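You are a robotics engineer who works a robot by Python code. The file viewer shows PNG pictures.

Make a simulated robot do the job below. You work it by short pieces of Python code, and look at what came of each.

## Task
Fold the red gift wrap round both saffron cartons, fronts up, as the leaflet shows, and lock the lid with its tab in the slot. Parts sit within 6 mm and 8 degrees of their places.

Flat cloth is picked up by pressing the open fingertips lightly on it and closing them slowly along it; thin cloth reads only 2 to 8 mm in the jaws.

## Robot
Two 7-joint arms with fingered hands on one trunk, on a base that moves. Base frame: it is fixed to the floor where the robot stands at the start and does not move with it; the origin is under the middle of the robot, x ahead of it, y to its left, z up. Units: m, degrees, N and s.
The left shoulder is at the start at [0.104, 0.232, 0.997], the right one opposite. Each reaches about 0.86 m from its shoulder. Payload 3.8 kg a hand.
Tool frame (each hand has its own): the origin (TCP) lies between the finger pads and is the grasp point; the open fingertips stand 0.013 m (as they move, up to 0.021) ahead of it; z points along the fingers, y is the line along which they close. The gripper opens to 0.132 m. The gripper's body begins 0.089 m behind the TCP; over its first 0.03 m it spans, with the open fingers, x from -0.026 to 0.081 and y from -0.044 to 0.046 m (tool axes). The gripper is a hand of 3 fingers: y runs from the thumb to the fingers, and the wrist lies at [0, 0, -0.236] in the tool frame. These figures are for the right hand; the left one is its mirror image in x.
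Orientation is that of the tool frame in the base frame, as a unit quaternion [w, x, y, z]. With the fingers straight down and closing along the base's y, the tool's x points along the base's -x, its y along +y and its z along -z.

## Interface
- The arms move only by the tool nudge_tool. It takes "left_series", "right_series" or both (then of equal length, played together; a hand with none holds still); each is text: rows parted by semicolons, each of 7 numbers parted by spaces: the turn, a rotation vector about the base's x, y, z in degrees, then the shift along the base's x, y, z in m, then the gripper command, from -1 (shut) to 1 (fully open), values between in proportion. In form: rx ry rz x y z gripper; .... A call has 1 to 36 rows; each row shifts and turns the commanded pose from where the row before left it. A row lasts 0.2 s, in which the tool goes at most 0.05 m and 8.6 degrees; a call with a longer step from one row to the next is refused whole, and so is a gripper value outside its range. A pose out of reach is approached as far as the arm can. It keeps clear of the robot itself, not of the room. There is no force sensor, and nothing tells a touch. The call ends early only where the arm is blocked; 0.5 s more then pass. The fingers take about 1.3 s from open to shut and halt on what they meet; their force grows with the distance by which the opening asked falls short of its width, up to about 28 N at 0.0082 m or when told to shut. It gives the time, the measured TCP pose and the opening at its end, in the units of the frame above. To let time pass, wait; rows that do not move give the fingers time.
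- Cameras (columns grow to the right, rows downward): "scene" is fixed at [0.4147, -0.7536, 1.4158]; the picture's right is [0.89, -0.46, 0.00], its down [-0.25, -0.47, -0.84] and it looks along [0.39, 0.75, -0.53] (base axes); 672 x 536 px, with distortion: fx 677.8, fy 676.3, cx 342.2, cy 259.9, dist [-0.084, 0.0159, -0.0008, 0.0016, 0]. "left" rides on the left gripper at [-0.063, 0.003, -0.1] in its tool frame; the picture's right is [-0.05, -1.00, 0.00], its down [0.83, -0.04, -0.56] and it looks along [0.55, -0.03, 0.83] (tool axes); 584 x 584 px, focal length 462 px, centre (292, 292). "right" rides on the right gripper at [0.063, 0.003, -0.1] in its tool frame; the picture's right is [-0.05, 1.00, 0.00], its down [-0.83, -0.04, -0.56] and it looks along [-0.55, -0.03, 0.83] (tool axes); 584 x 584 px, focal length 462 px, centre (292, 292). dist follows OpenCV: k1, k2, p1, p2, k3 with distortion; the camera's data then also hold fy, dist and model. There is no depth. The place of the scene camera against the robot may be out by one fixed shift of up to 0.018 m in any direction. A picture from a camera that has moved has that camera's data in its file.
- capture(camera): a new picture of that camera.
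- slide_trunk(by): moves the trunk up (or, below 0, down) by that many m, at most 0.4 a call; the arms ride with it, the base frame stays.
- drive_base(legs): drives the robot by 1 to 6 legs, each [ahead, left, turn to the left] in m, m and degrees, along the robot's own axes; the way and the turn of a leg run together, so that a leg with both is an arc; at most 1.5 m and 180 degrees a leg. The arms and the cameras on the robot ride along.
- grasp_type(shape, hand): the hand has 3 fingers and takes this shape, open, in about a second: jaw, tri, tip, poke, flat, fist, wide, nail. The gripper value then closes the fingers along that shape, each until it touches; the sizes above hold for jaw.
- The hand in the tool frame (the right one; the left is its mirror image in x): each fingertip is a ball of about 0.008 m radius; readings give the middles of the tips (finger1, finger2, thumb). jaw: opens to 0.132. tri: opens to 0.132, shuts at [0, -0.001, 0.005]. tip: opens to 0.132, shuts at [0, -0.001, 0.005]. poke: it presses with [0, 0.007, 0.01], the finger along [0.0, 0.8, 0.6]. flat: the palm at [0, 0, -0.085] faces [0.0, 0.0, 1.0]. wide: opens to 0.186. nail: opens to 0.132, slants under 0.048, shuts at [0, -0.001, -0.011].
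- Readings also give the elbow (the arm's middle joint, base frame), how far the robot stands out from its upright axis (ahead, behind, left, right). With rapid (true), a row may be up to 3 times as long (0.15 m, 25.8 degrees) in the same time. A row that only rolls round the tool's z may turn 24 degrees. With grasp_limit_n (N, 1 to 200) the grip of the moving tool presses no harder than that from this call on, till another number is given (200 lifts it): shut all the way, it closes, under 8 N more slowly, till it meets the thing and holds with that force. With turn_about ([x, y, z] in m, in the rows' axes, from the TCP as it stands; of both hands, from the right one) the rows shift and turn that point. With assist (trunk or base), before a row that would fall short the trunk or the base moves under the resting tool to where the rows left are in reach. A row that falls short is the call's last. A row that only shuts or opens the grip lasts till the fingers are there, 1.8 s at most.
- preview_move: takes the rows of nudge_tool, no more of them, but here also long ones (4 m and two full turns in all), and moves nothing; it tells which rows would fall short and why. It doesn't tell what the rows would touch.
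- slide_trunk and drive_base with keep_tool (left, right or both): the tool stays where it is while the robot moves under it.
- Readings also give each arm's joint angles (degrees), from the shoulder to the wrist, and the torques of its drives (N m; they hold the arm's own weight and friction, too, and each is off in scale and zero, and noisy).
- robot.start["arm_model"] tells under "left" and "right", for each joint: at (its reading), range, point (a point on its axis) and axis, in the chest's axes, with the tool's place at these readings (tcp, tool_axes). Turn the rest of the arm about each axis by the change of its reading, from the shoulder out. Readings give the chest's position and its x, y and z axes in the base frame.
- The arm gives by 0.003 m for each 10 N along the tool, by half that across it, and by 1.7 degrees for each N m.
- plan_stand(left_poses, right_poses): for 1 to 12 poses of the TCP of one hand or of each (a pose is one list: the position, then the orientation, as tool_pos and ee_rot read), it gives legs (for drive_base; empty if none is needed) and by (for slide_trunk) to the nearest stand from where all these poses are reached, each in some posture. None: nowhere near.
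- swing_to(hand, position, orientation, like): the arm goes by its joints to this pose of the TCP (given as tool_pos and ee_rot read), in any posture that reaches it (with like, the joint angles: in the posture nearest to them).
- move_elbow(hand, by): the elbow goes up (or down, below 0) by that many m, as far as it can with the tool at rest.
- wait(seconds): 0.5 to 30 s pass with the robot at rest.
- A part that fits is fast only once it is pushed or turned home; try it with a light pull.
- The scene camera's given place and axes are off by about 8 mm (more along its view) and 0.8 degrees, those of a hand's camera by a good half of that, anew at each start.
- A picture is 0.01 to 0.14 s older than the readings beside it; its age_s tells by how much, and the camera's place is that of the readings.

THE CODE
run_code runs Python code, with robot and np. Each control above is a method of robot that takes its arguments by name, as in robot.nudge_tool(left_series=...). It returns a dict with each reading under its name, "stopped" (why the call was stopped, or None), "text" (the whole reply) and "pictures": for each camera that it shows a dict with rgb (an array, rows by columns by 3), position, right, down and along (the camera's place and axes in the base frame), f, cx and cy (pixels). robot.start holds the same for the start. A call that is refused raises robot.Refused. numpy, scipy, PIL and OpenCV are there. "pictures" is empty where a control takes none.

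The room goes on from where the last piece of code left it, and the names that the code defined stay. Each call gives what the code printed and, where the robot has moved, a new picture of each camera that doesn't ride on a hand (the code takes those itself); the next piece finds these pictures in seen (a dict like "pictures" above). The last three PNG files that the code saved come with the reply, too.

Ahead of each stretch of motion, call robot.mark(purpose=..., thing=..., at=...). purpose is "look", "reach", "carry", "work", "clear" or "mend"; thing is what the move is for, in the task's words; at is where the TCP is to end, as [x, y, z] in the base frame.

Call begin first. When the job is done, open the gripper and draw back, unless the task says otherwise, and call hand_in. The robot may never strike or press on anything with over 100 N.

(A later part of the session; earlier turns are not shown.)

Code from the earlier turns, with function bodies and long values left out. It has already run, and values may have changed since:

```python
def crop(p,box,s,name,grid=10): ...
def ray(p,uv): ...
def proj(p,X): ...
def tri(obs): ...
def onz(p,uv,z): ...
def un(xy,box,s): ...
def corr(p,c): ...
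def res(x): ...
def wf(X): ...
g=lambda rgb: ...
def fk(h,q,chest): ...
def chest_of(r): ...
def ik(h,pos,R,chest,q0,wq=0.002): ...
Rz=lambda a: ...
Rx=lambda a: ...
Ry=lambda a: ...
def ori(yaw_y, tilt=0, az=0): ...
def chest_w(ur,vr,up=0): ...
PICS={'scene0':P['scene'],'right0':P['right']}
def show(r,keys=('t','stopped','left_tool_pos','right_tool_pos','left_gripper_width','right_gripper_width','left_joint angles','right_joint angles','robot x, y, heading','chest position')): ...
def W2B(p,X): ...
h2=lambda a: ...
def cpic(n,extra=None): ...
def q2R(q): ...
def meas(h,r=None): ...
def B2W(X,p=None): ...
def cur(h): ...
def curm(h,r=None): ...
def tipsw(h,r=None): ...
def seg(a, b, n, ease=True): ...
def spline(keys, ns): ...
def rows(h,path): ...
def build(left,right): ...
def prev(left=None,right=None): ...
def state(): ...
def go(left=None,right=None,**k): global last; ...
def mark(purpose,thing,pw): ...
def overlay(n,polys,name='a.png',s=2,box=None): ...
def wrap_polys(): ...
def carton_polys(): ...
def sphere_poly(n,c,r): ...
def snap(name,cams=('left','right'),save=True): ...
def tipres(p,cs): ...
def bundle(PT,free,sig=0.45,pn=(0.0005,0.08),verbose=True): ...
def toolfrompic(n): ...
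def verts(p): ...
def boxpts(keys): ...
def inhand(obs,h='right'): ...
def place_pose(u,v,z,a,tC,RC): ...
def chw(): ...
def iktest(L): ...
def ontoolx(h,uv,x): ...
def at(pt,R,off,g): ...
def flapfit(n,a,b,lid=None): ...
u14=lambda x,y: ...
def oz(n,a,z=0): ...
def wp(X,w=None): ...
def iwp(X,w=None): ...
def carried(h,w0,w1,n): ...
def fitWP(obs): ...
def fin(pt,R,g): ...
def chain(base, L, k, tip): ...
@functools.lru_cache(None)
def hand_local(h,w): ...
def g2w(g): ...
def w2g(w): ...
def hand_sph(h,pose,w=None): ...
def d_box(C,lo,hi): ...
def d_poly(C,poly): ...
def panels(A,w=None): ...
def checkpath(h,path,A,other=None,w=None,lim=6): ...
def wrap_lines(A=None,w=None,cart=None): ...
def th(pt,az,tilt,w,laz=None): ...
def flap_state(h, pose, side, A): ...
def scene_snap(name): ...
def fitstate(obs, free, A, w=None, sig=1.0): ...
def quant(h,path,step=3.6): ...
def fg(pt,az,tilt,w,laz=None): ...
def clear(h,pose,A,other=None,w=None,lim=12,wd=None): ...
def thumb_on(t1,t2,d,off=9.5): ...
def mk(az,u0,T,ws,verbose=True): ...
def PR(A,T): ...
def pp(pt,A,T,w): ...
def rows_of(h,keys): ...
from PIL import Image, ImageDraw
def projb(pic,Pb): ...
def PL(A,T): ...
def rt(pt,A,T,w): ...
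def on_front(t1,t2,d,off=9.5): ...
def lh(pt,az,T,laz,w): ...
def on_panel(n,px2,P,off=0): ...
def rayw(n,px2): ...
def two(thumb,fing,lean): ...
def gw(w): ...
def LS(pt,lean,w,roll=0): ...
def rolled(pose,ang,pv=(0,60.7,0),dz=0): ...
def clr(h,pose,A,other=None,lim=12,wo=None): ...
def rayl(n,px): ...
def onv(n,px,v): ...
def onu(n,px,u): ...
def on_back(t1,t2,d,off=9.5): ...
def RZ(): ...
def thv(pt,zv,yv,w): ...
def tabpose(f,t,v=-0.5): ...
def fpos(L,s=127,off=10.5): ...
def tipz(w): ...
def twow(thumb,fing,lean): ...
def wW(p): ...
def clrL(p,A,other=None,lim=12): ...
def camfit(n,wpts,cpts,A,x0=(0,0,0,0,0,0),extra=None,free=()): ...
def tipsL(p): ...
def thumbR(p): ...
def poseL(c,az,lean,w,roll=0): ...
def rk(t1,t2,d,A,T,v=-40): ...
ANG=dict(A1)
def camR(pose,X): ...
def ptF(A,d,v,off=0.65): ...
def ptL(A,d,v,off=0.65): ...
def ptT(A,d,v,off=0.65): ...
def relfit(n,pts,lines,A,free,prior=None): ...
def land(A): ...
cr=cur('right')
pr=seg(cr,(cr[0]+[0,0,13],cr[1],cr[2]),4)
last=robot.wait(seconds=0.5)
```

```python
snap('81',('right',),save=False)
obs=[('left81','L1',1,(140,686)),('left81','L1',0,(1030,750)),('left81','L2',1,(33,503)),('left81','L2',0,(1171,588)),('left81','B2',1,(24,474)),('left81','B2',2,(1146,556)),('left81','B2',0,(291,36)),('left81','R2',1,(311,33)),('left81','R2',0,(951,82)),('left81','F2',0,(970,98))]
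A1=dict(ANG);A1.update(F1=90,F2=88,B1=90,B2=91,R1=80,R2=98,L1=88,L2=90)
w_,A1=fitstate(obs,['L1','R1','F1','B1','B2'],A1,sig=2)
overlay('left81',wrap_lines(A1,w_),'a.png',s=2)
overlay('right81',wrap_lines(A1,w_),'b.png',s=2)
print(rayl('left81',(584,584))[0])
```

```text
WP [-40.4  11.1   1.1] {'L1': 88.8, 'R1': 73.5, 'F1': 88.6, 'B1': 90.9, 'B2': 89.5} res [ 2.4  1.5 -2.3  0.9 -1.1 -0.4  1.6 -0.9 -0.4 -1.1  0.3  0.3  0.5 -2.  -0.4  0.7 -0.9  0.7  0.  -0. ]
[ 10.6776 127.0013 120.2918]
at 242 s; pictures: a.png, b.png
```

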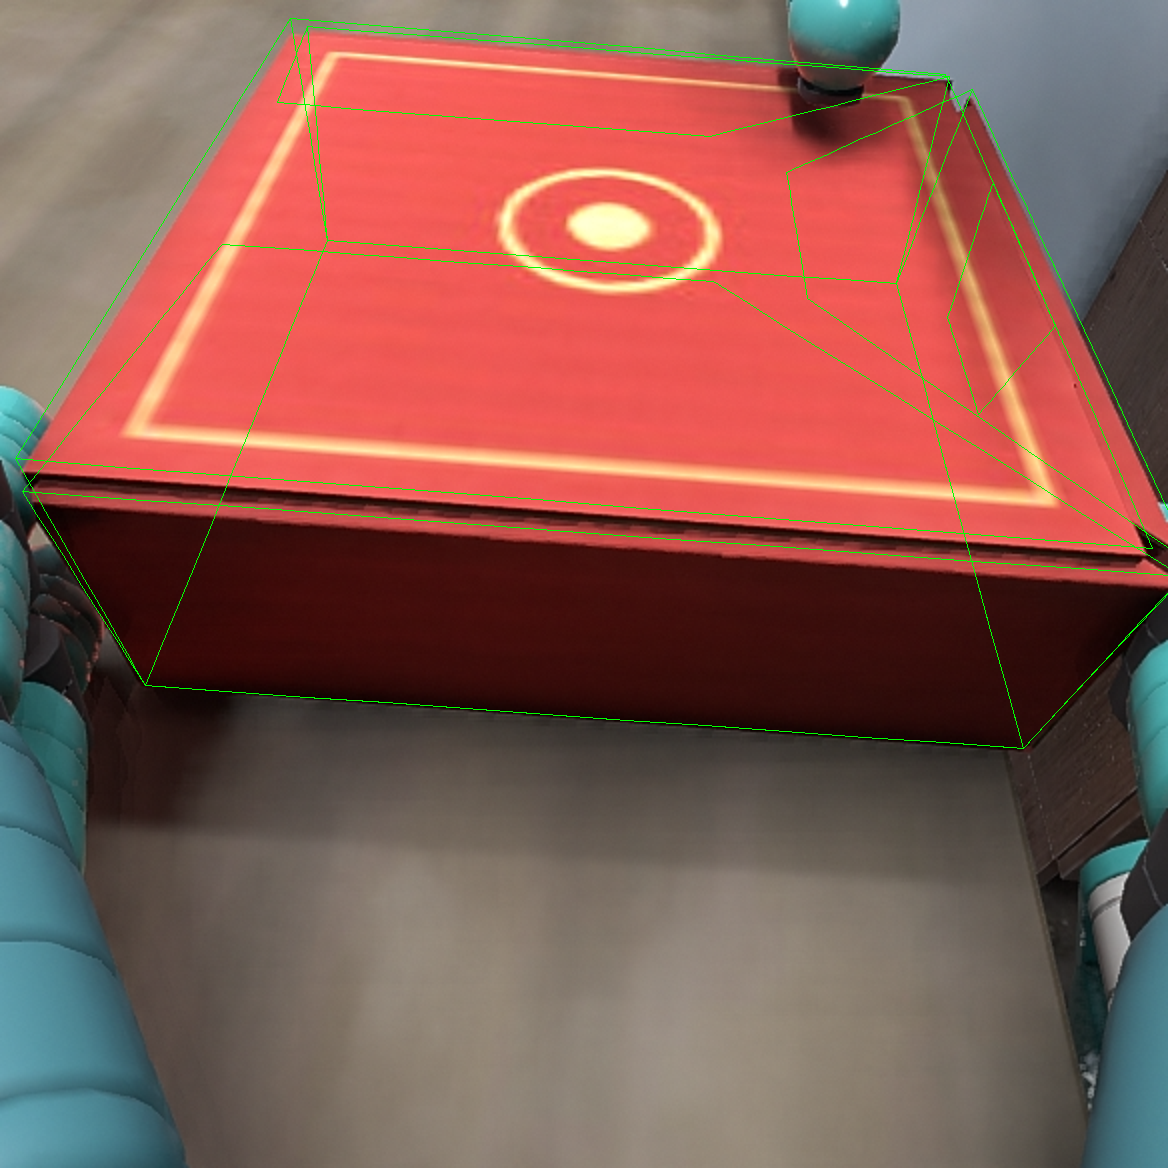

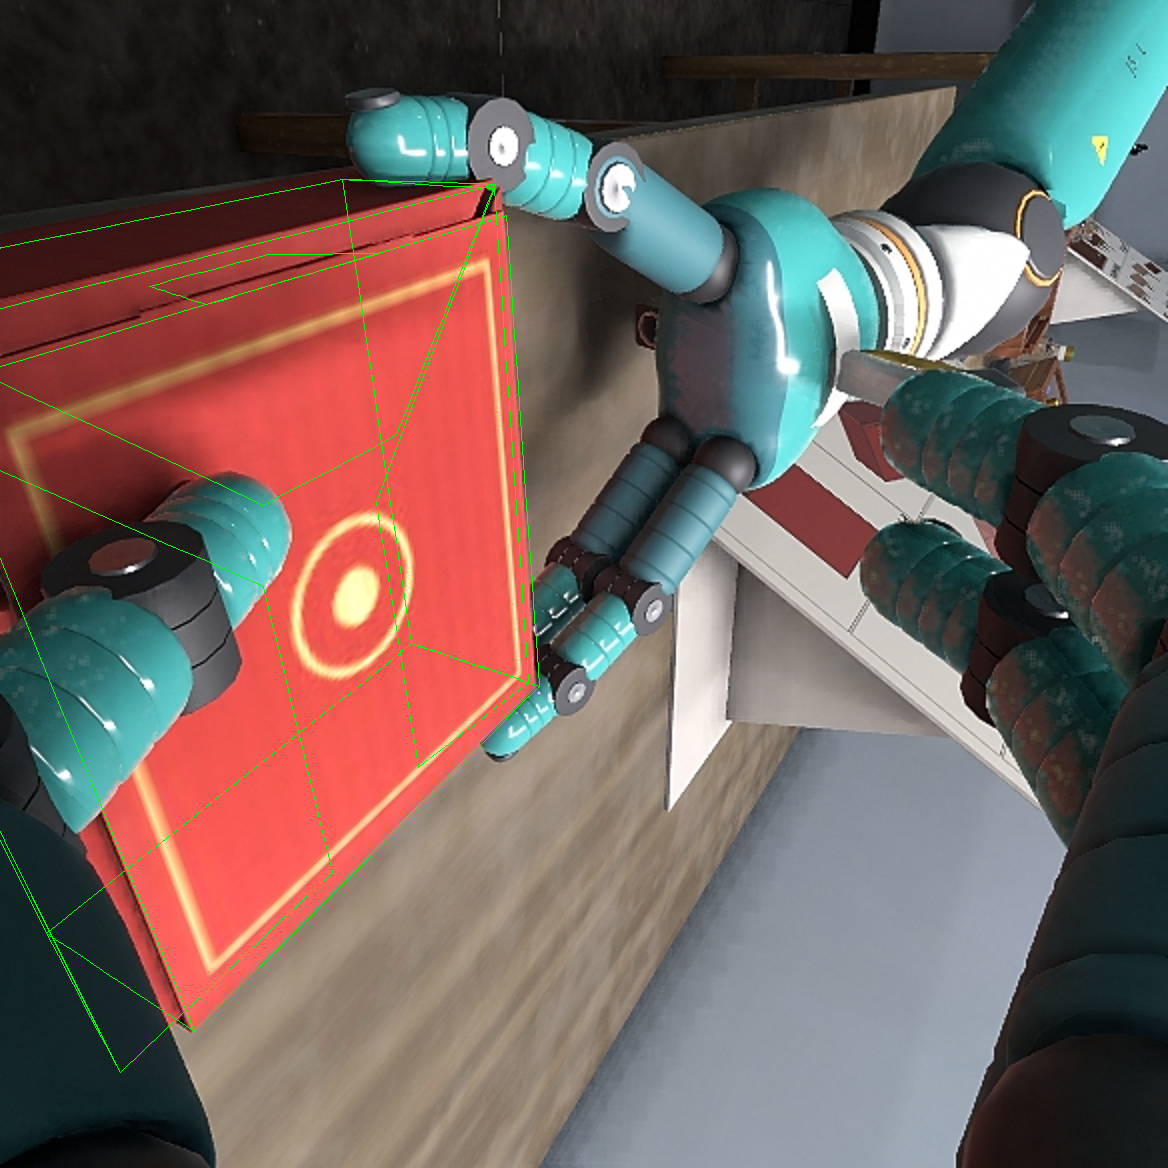

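```python
WP=np.array(w_); y=WP[2]; ANG=dict(A1)
cl,cr=cur('left'),cur('right')
sh=np.array([26,-4,0.])
pl=seg(cl,(cl[0]+sh,cl[1],cl[2]),8)
WP0=WP.copy(); WP=WP0+[26,-4,0]
K=[cr,rt([-32,-66,68],90,61,82),rt([-10,-90,56],90,63,82),rt([0,-88,31],90,66,82)]
pr=[(p[0],p[1],cr[2]) for p in spline(K,[4,3,4])]
for i,p in enumerate(pr):
    wi=WP0+np.r_[(pl[min(i,7)][0]-cl[0])[:2],0]
    print(thumbR(p),clear('right',p,ANG,other=(pl[min(i,7)][0],pl[min(i,7)][1],w2g(132)),w=wi,lim=12))
out=prev(left=pl,right=pr)
if 'every row' in out['text']:
    mark('carry','gift wrap with the cartons',pl[-1][0])
    r=go(left=pl,right=pr)
    snap('82',('left','right'))
    print([np.round(iwp(t),1) for t in tipsw('left')],[np.round(iwp(t),1) for t in tipsw('right')])
    overlay('left82',wrap_lines(ANG),'a.png',s=2)
```

```text
[-54.4 -41.7  65.5] {'B2': (10.9, 'thumb')}
[-46.8 -49.7  67.3] {}
[-39.4 -57.8  68. ] {}
[-32. -66.  68.] {}
[-23.8 -75.8  65.8] {}
[-15.7 -85.7  61.2] {}
[-10. -90.  56.] {}
[ -6.3 -89.6  50.8] {'R1': (11.4, 'thumb'), 'R2': (11.4, 'thumb')}
[ -3.1 -89.1  44.8] {'R1': (8.7, 'thumb'), 'R2': (8.7, 'thumb')}
[ -0.8 -88.6  38.2] {'R1': (7.8, 'thumb'), 'R2': (7.8, 'thumb')}
[ -0. -88.  31.] {'R1': (9.1, 'thumb'), 'R2': (9.7, 'thumb')}
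left 11 rows, max step [0.004 0.   ]
right 11 rows, max step [0.014 0.75 ]
every row is in reach
left fingertips at the last pose, as now bent (base frame): [[0.812, -0.017, 0.819], [0.808, -0.011, 0.796], [0.677, -0.087, 0.808]]
right fingertips at the last pose, as now bent (base frame): [[0.777, -0.141, 0.902], [0.799, -0.13, 0.902], [0.806, -0.173, 0.811]]
left 11 rows, max step [0.004 0.   ]
right 11 rows, max step [0.014 0.75 ]
t 244.9
left meas [-17.5  60.5  28.8] err [ 1.7 -0.2  1.5] rot err [-0.2  0.3 -0.3] w 0.1343 q [60.3, 58.6, -53.0, 110.7, -58.2, 27.9, -156.9] elbow [-196.  533.  145.]
right meas [ -9.4 -63.6  78.5] err [ 3.6  0.5 -0.1] rot err [0.2 0.3 0.3] w 0.0826 q [45.3, 66.1, -21.2, 106.8, 125.9, -60.7, -69.0] elbow [-259. -435.  160.]
[array([76.4, 49.5, 38.8]), array([75.4, 57.8, 15.7]), array([-73.5,  46.3,  27.6])] [array([ -8.7, -45.9, 120.6]), array([ 16. , -46.2, 121.6]), array([  4.1, -87.5,  29.8])]
at 245 s; pictures: scene, left.png, right.png, a.png
```

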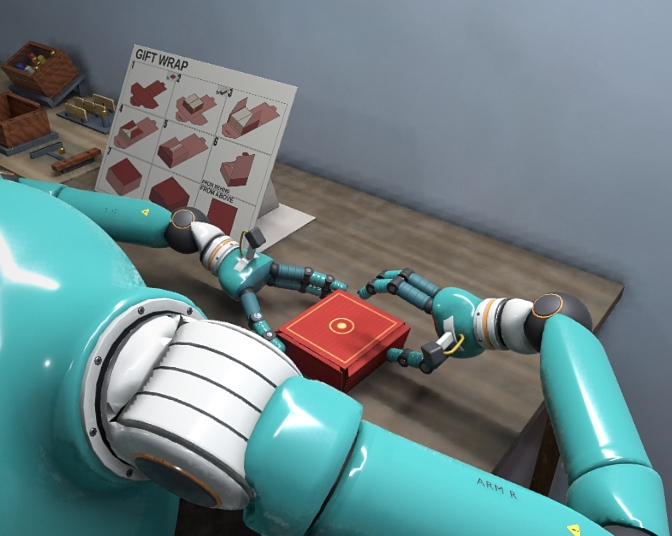

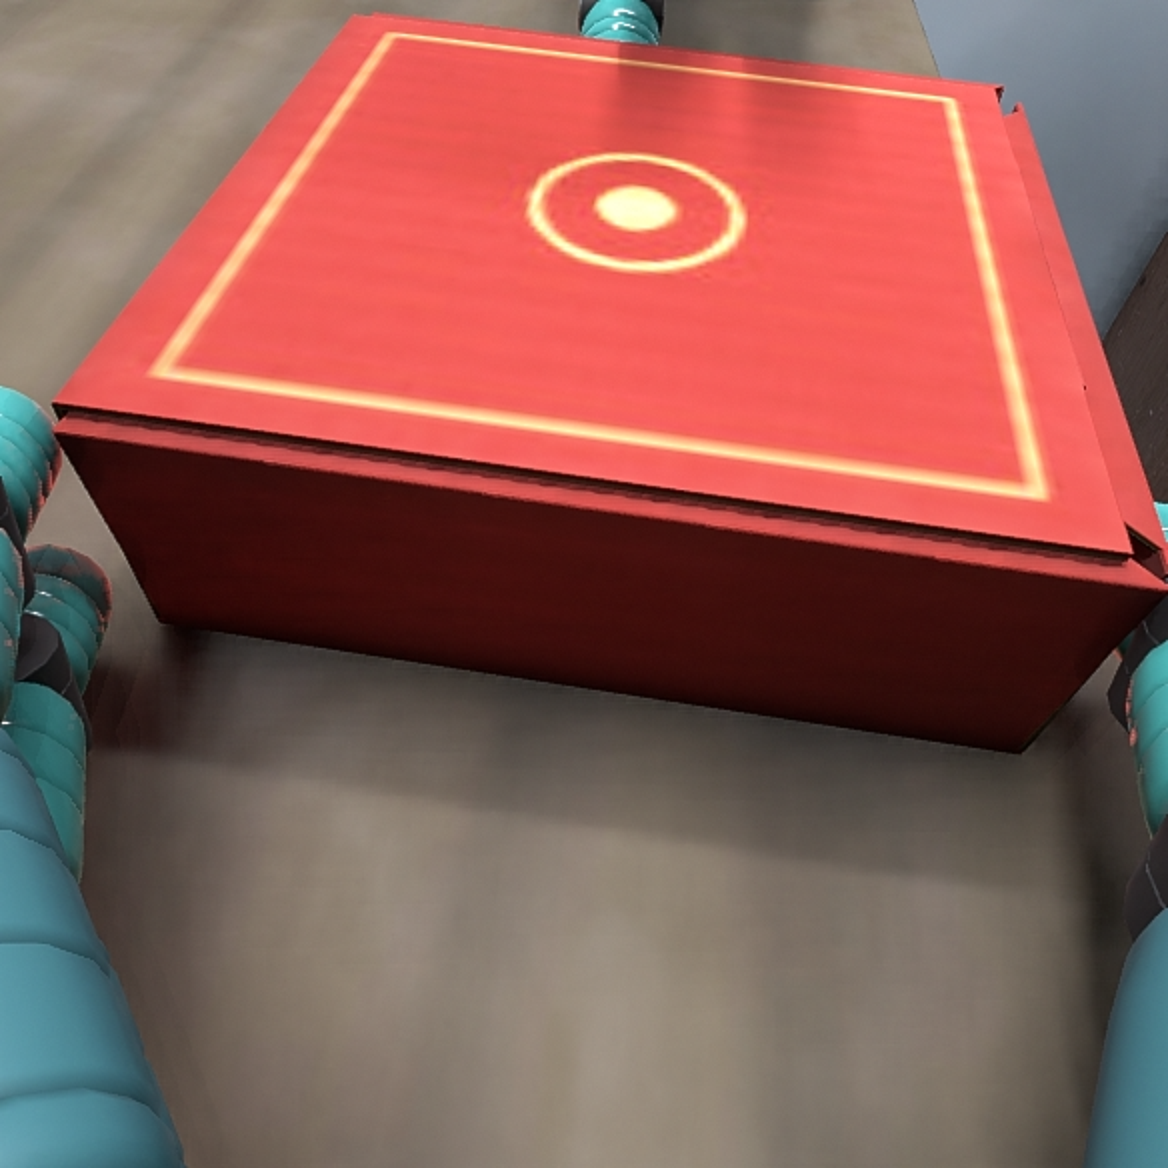

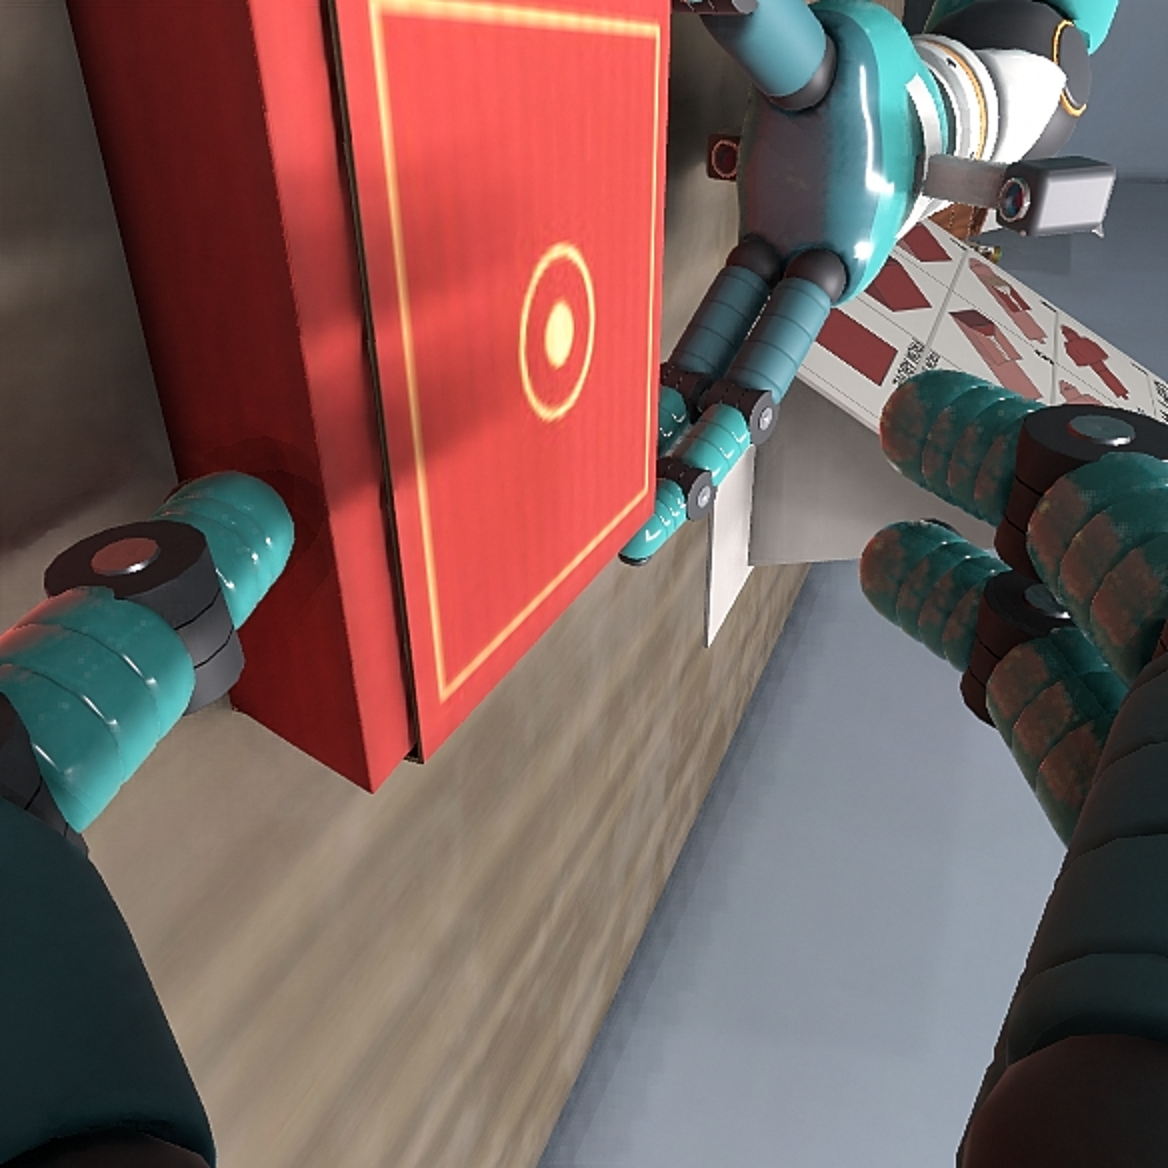

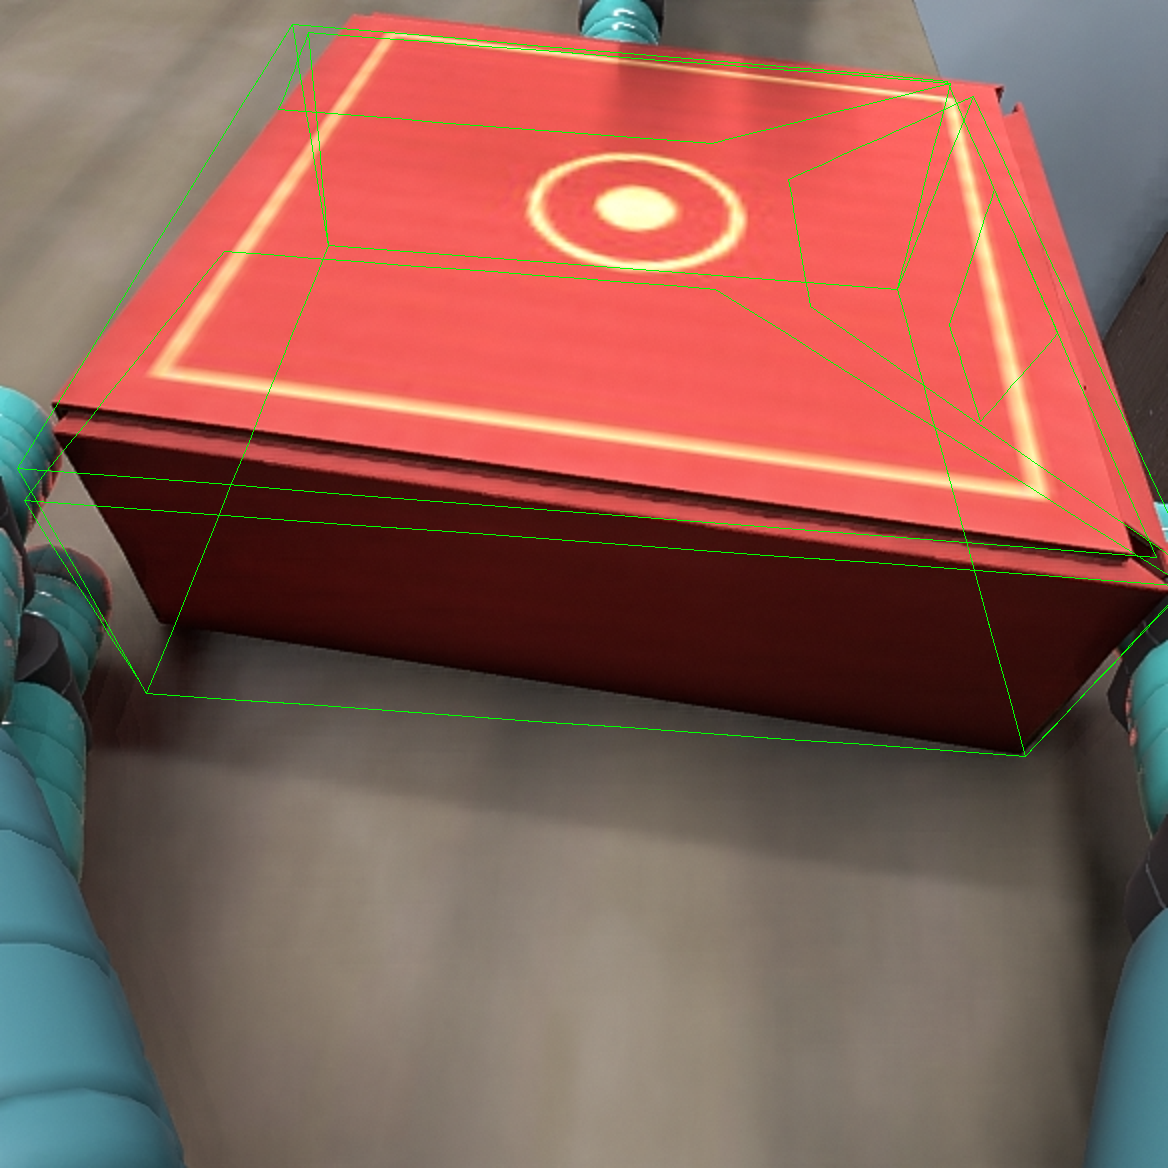

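```python
obs=[('left82','L1',1,(160,622)),('left82','L1',0,(1021,753)),('left82','L2',1,(56,432)),('left82','L2',0,(1168,589)),('left82','B2',1,(52,404)),('left82','B2',2,(1132,554)),('left82','B2',0,(352,16)),('left82','R2',1,(374,13)),('left82','R2',0,(1003,88)),('left82','F2',0,(1020,104)),
('right82','R2',1,(373,793)),('right82','R1',1,(232,706)),('right82','B2',0,(422,763))]
w_,A1=fitstate(obs,['L1','R1','F1','B1','B2'],ANG,sig=2)
WP=np.array(w_); y=WP[2]; ANG=dict(A1)
print([np.round(iwp(t),1) for t in tipsw('left')],[np.round(iwp(t),1) for t in tipsw('right')],thumbR(cur('right')))
overlay('right82',wrap_lines(ANG),'b.png',s=2)
```

```text
WP [-18.4   0.6  -4.1] {'L1': 88.0, 'R1': 76.0, 'F1': 88.4, 'B1': 90.6, 'B2': 90.0} res [ 1.7  1.6 -1.9  0.5 -0.1  0.1  0.4 -0.2 -0.1 -1.6  0.4  0.3  0.6 -2.1 -0.9  1.1 -0.2  0.7  0.1 -0.4 -0.4  0.1 -0.4 -0.3  2.   0.3]
[array([75.1, 63. , 38.8]), array([73.3, 71.1, 15.7]), array([-73.8,  46.1,  27.6])] [array([ -0.9, -39.8, 120.6]), array([ 23.7, -37.8, 121.6]), array([ 15.6, -80.1,  29.8])] [ 11.5 -81.   31. ]
at 245 s; pictures: b.png
```

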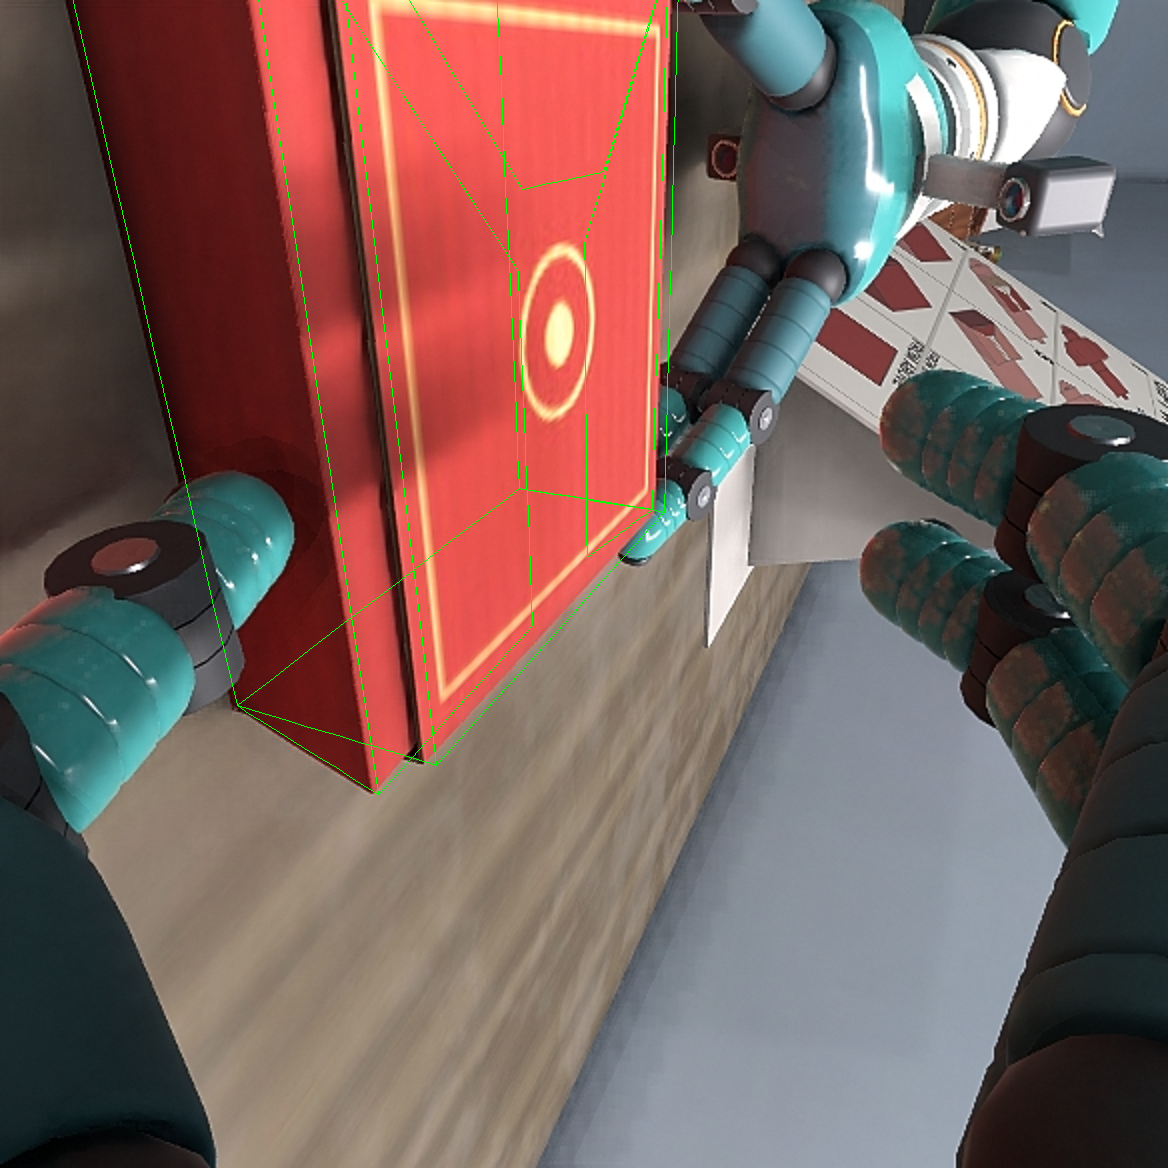

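```python
cr=cur('right'); vv=RZ()@np.array([0,1,0.])
pr=seg(cr,(cr[0]+12.5*vv+[0,0,2],cr[1],cr[2]),6)
mark('work','right side flap of the gift wrap',pr[-1][0])
r=go(right=pr)
snap('83',('left','right'))
print([np.round(iwp(t),1) for t in tipsw('left')],[np.round(iwp(t),1) for t in tipsw('right')])
```

```text
right 6 rows, max step [0.003 0.   ]
t 246.6
left meas [-17.2  60.5  28.8] err [ 1.9 -0.2  1.5] rot err [-0.1  0.4 -0.1] w 0.139 q [60.3, 58.6, -53.0, 110.7, -58.2, 27.9, -156.8] elbow [-196.  533.  145.]
right meas [-10.6 -50.8  81. ] err [1.5 0.9 0.4] rot err [0.1 0.3 0.4] w 0.0811 q [46.8, 65.4, -22.3, 107.8, 124.4, -59.6, -66.8] elbow [-254. -432.  158.]
[array([75.8, 63. , 39.4]), array([73.6, 70.5, 15.5]), array([-80.1,  48. ,  28.6])] [array([ -3.1, -27.1, 123. ]), array([ 21.5, -25. , 124.1]), array([ 13.6, -67.5,  32.4])]
at 247 s; pictures: scene, left.png, right.png
```

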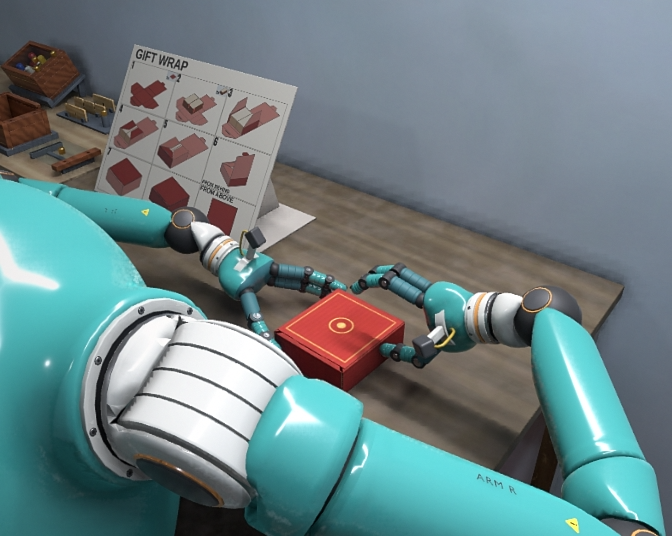

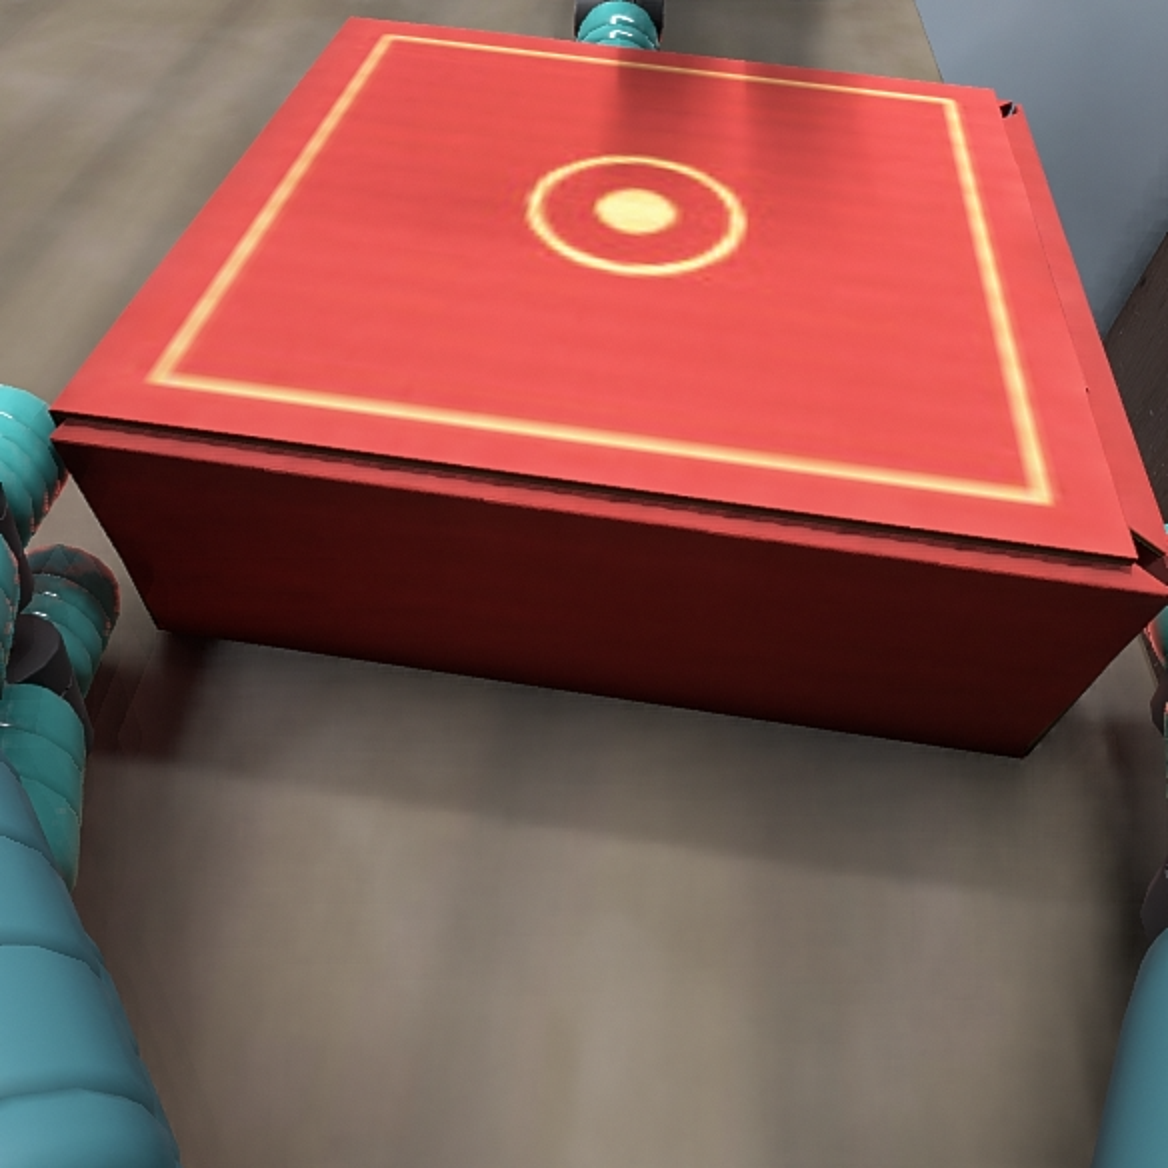

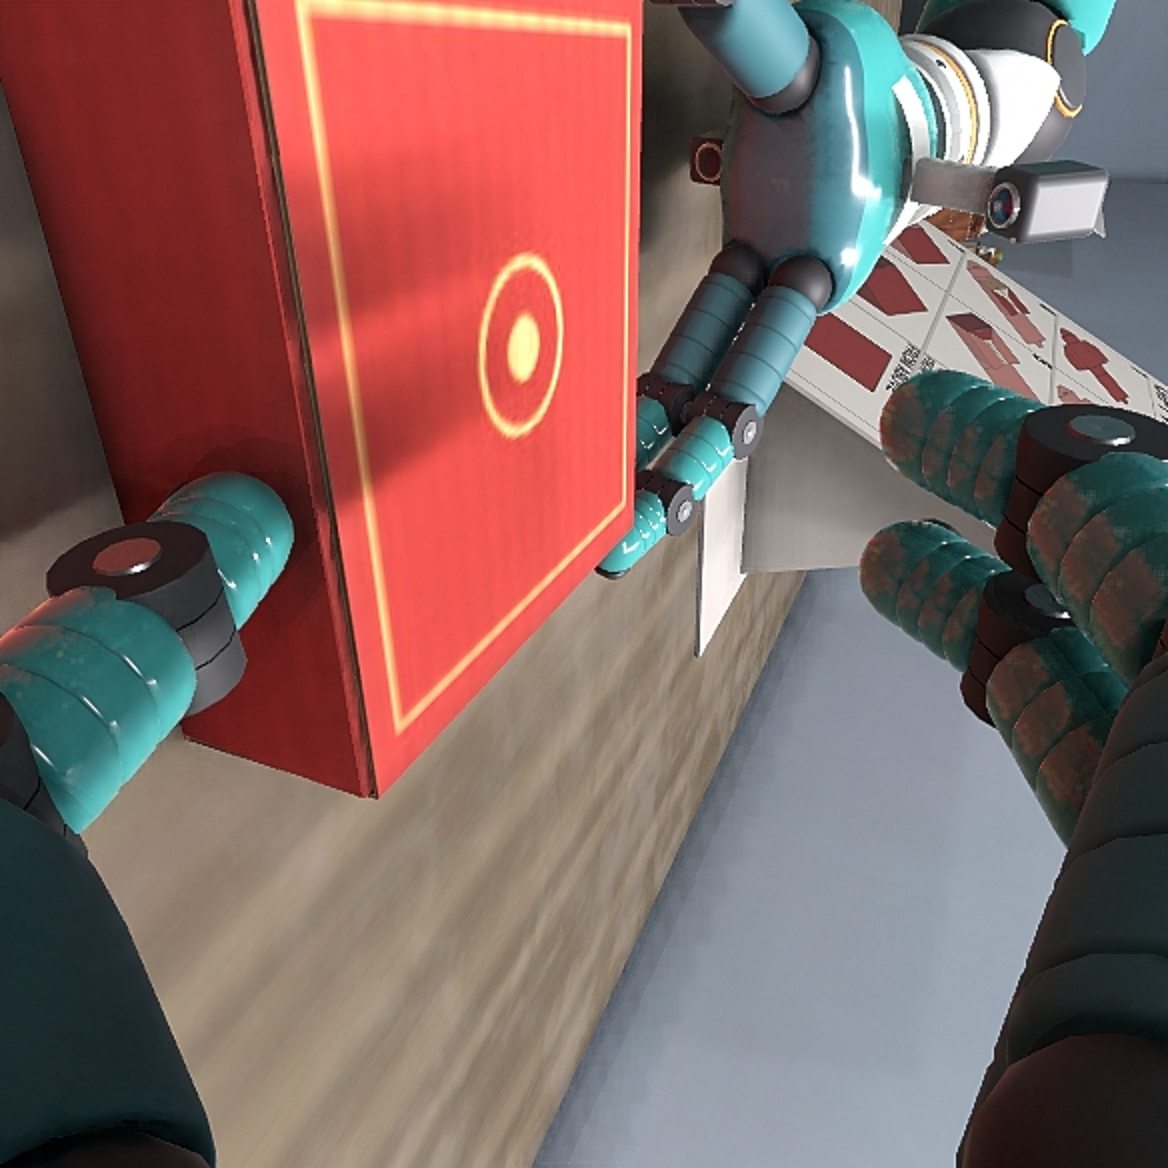

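```python
cl,cr=cur('left'),cur('right')
zl=cl[1][:,2]
KL=[cl,(cl[0]-28*zl,cl[1],gw(168)),(cl[0]-70*zl+[-10,0,60],cl[1],gw(168))]
pl=[(cl[0],cl[1],gw(156))]+[(p[0],p[1],gw(168)) for p in spline(KL,[4,6])]
for p in pl[::2]: print(tipsL(p),clear('left',p,ANG,other=cr,lim=10,wd=int(round(wW(p)))))
out=prev(left=pl)
if 'every row' in out['text']:
    mark('clear','gift wrap',pl[-1][0])
    r=go(left=pl)
    last=robot.wait(seconds=2.5)
    K=[cr,rt([13,-92,38],88,66,95),rt([8,-125,105],88,66,131)]
    pr=spline(K,[4,7]); pr=quant('right',pr)
    out=prev(right=pr)
    if 'every row' in out['text']:
        mark('clear','gift wrap',pr[-1][0])
        r=go(right=pr)
snap('84',('left','right'))
```

```text
(array([-91.4,  49. ,  27.5]), array([80.1, 71.6, 27.5]), 156.0) {'table': (9.0, 'finger'), 'L1': (8.4, 'finger'), 'L2': (8.5, 'finger'), 'B1': (9.5, 'finger')}
(array([-99.4,  65.9,  31.6]), array([84. , 90.1, 31.6]), 168.0) {}
(array([-101.4,   79. ,   37.6]), array([ 82. , 103.3,  37.6]), 168.0) {}
(array([-104.8,   92.1,   51.6]), array([ 78.6, 116.3,  51.6]), 168.0) {}
(array([-110. ,  105.1,   77.1]), array([ 73.4, 129.3,  77.1]), 168.0) {}
(array([-116.6,  117.9,  110.6]), array([ 66.8, 142.1, 110.6]), 168.0) {}
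left 11 rows, max step [0.019 0.   ]
every row is in reach
left fingertips at the last pose, as now bent (base frame): [[0.77, 0.037, 0.901], [0.766, 0.043, 0.878], [0.631, -0.033, 0.891]]
left 11 rows, max step [0.019 0.   ]
t 249.9
left meas [-33.1 126.5 110.6] err [-0.  -0.6  1.6] rot err [ 0.1  0.4 -0.1] w 0.1696 q [54.2, 72.5, -38.5, 120.7, -50.1, 34.4, -154.0] elbow [-235.  588.  202.]
right meas [-10.5 -51.1  81.3] err [1.6 0.6 0.7] rot err [0.2 0.3 0.4] w 0.0811 q [46.7, 65.3, -22.4, 107.6, 124.4, -59.6, -67.1] elbow [-254. -429.  158.]
right 11 rows, max step [0.017 1.805]
every row is in reach
right fingertips at the last pose, as now bent (base frame): [[0.791, -0.17, 0.998], [0.813, -0.162, 0.998], [0.815, -0.205, 0.908]]
right 11 rows, max step [0.017 1.805]
t 255.0
left meas [-33.3 126.6 110.4] err [-0.1 -0.4  1.4] rot err [ 0.1  0.3 -0.1] w 0.1696 q [54.3, 72.6, -38.5, 120.9, -50.2, 34.3, -153.8] elbow [-235.  588.  202.]
right meas [-14.4 -97.3 174.1] err [ 2.1  0.7 -0.9] rot err [-0.   0.3  0.3] w 0.1301 q [40.7, 79.1, -8.5, 115.0, 133.8, -56.6, -59.0] elbow [-287. -466.  228.]
at 255 s; pictures: scene, left.png, right.png
```

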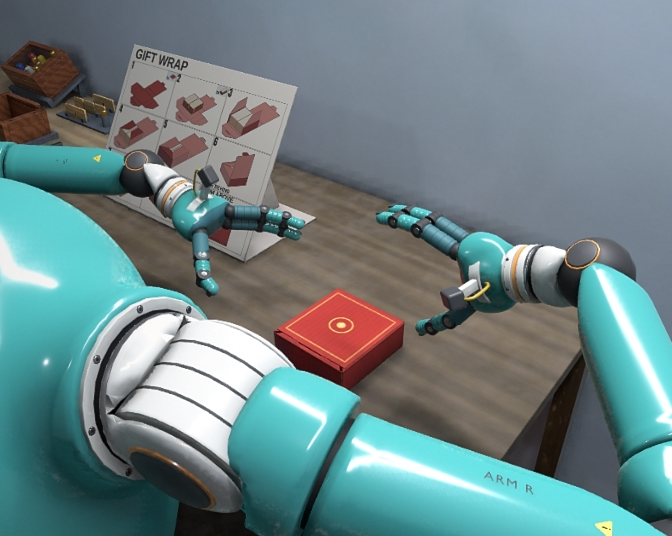

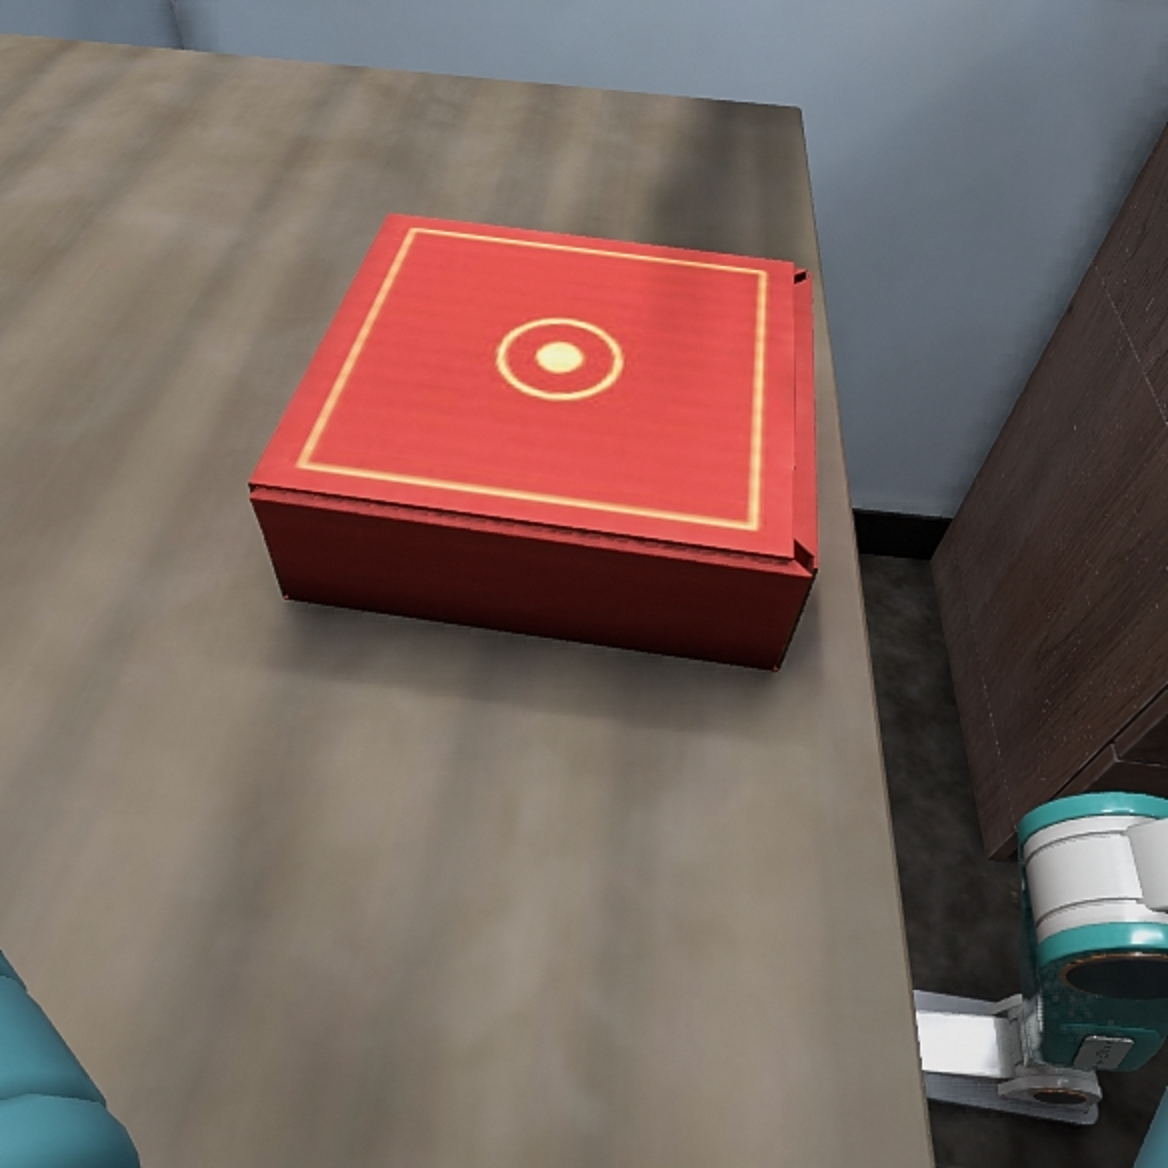

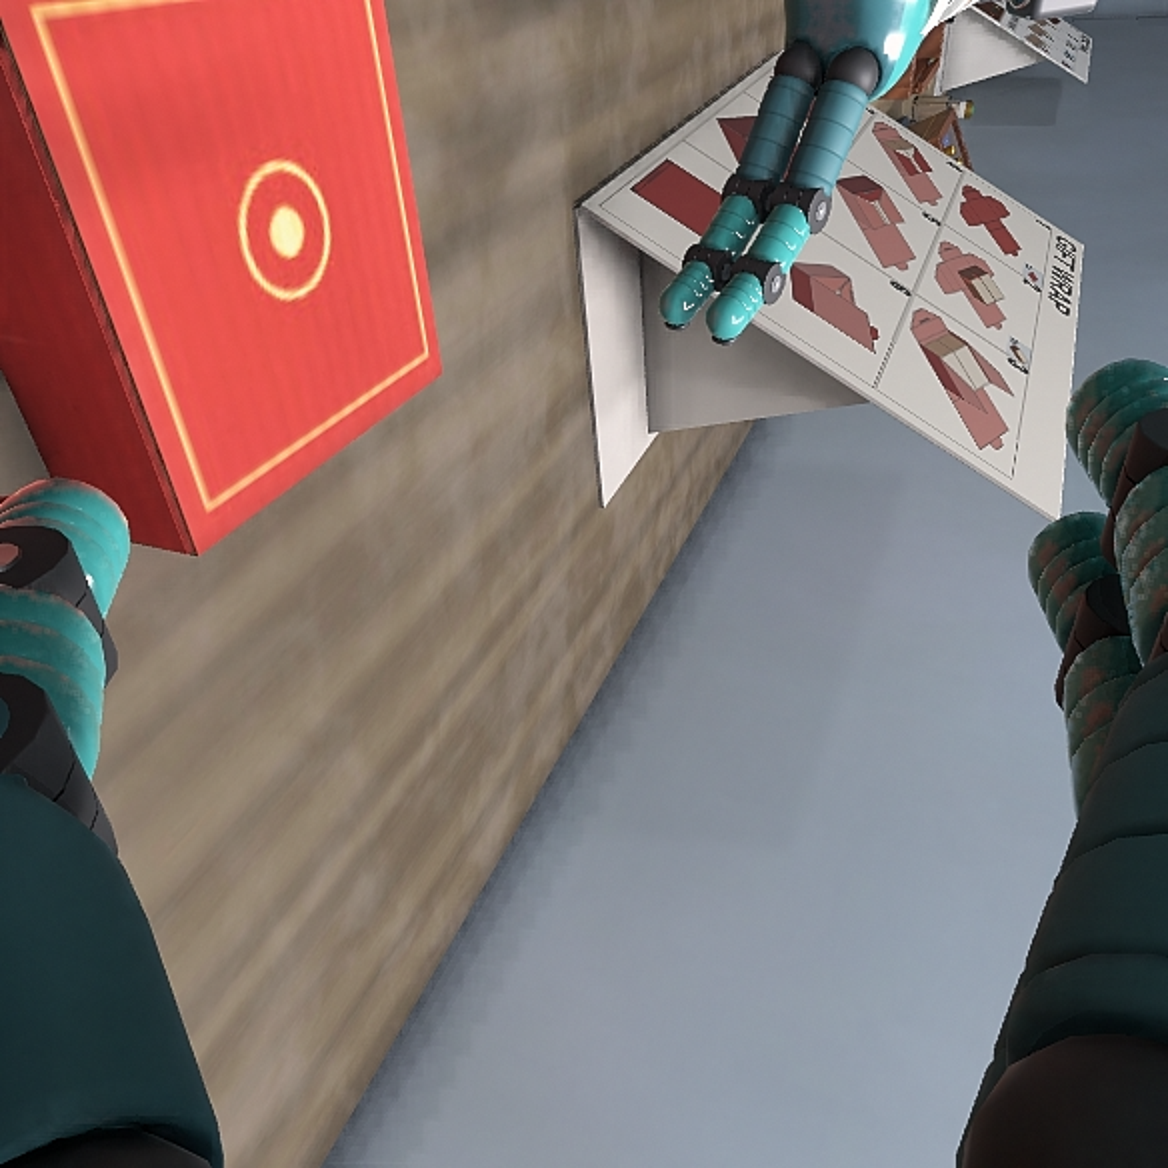

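```python
last=robot.wait(seconds=6.0)
snap('85',('left','right','scene'),save=False)
a,b=PICS['left84']['rgb'].astype(float),PICS['left85']['rgb'].astype(float)
import cv2
g=lambda x:cv2.GaussianBlur(x[90:350,110:420,0]/x[90:350,110:420,0].mean(),(0,0),1.0).astype(np.float32)
print('shift px',cv2.phaseCorrelate(g(a),g(b)),'max diff',np.abs(g(a)-g(b)).max())
obs=[('left85','L1',1,(285,599)),('left85','L1',0,(777,669)),('left85','L2',1,(250,498)),('left85','L2',0,(813,576)),('left85','B2',1,(249,484)),('left85','B2',2,(793,557)),('left85','B2',0,(388,213)),('left85','B2',3,(794,263)),('left85','R2',0,(806,269)),('left85','F2',0,(811,277)),('left85','F2',1,(817,568)),
('right85','R2',1,(190,554)),('right85','B2',0,(198,556)),('right85','B2',1,(442,373))]
A1=dict(ANG);A1.update(R1=90,R2=88)
w_,A1=fitstate(obs,['L1','R1','F1','B1','B2'],A1,sig=2)
Image.fromarray(PICS['left85']['rgb']).crop((100,80,440,360)).resize((1190,980),Image.BICUBIC).save('a.png')
Image.fromarray(PICS['scene85']['rgb']).crop((260,270,420,400)).resize((1120,910),Image.BICUBIC).save('b.png')
```

```text
shift px ((0.2101616899702492, 0.44799679080352917), 0.9511813424251697) max diff 0.27596492
WP [-17.6   3.   -3.7] {'L1': 88.0, 'R1': 89.7, 'F1': 88.5, 'B1': 90.6, 'B2': 89.7} res [ 0.9  0.8 -1.   0.6  0.   0.  -0.2 -0.   0.3 -0.7 -0.   0.3  0.4 -0.9 -0.5 -0.4 -0.   1.  -0.2 -1.5  0.3  0.2 -0.5  0.2  0.6 -0.2  0.6 -0.2]
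at 261 s; pictures: scene, a.png, b.png
```

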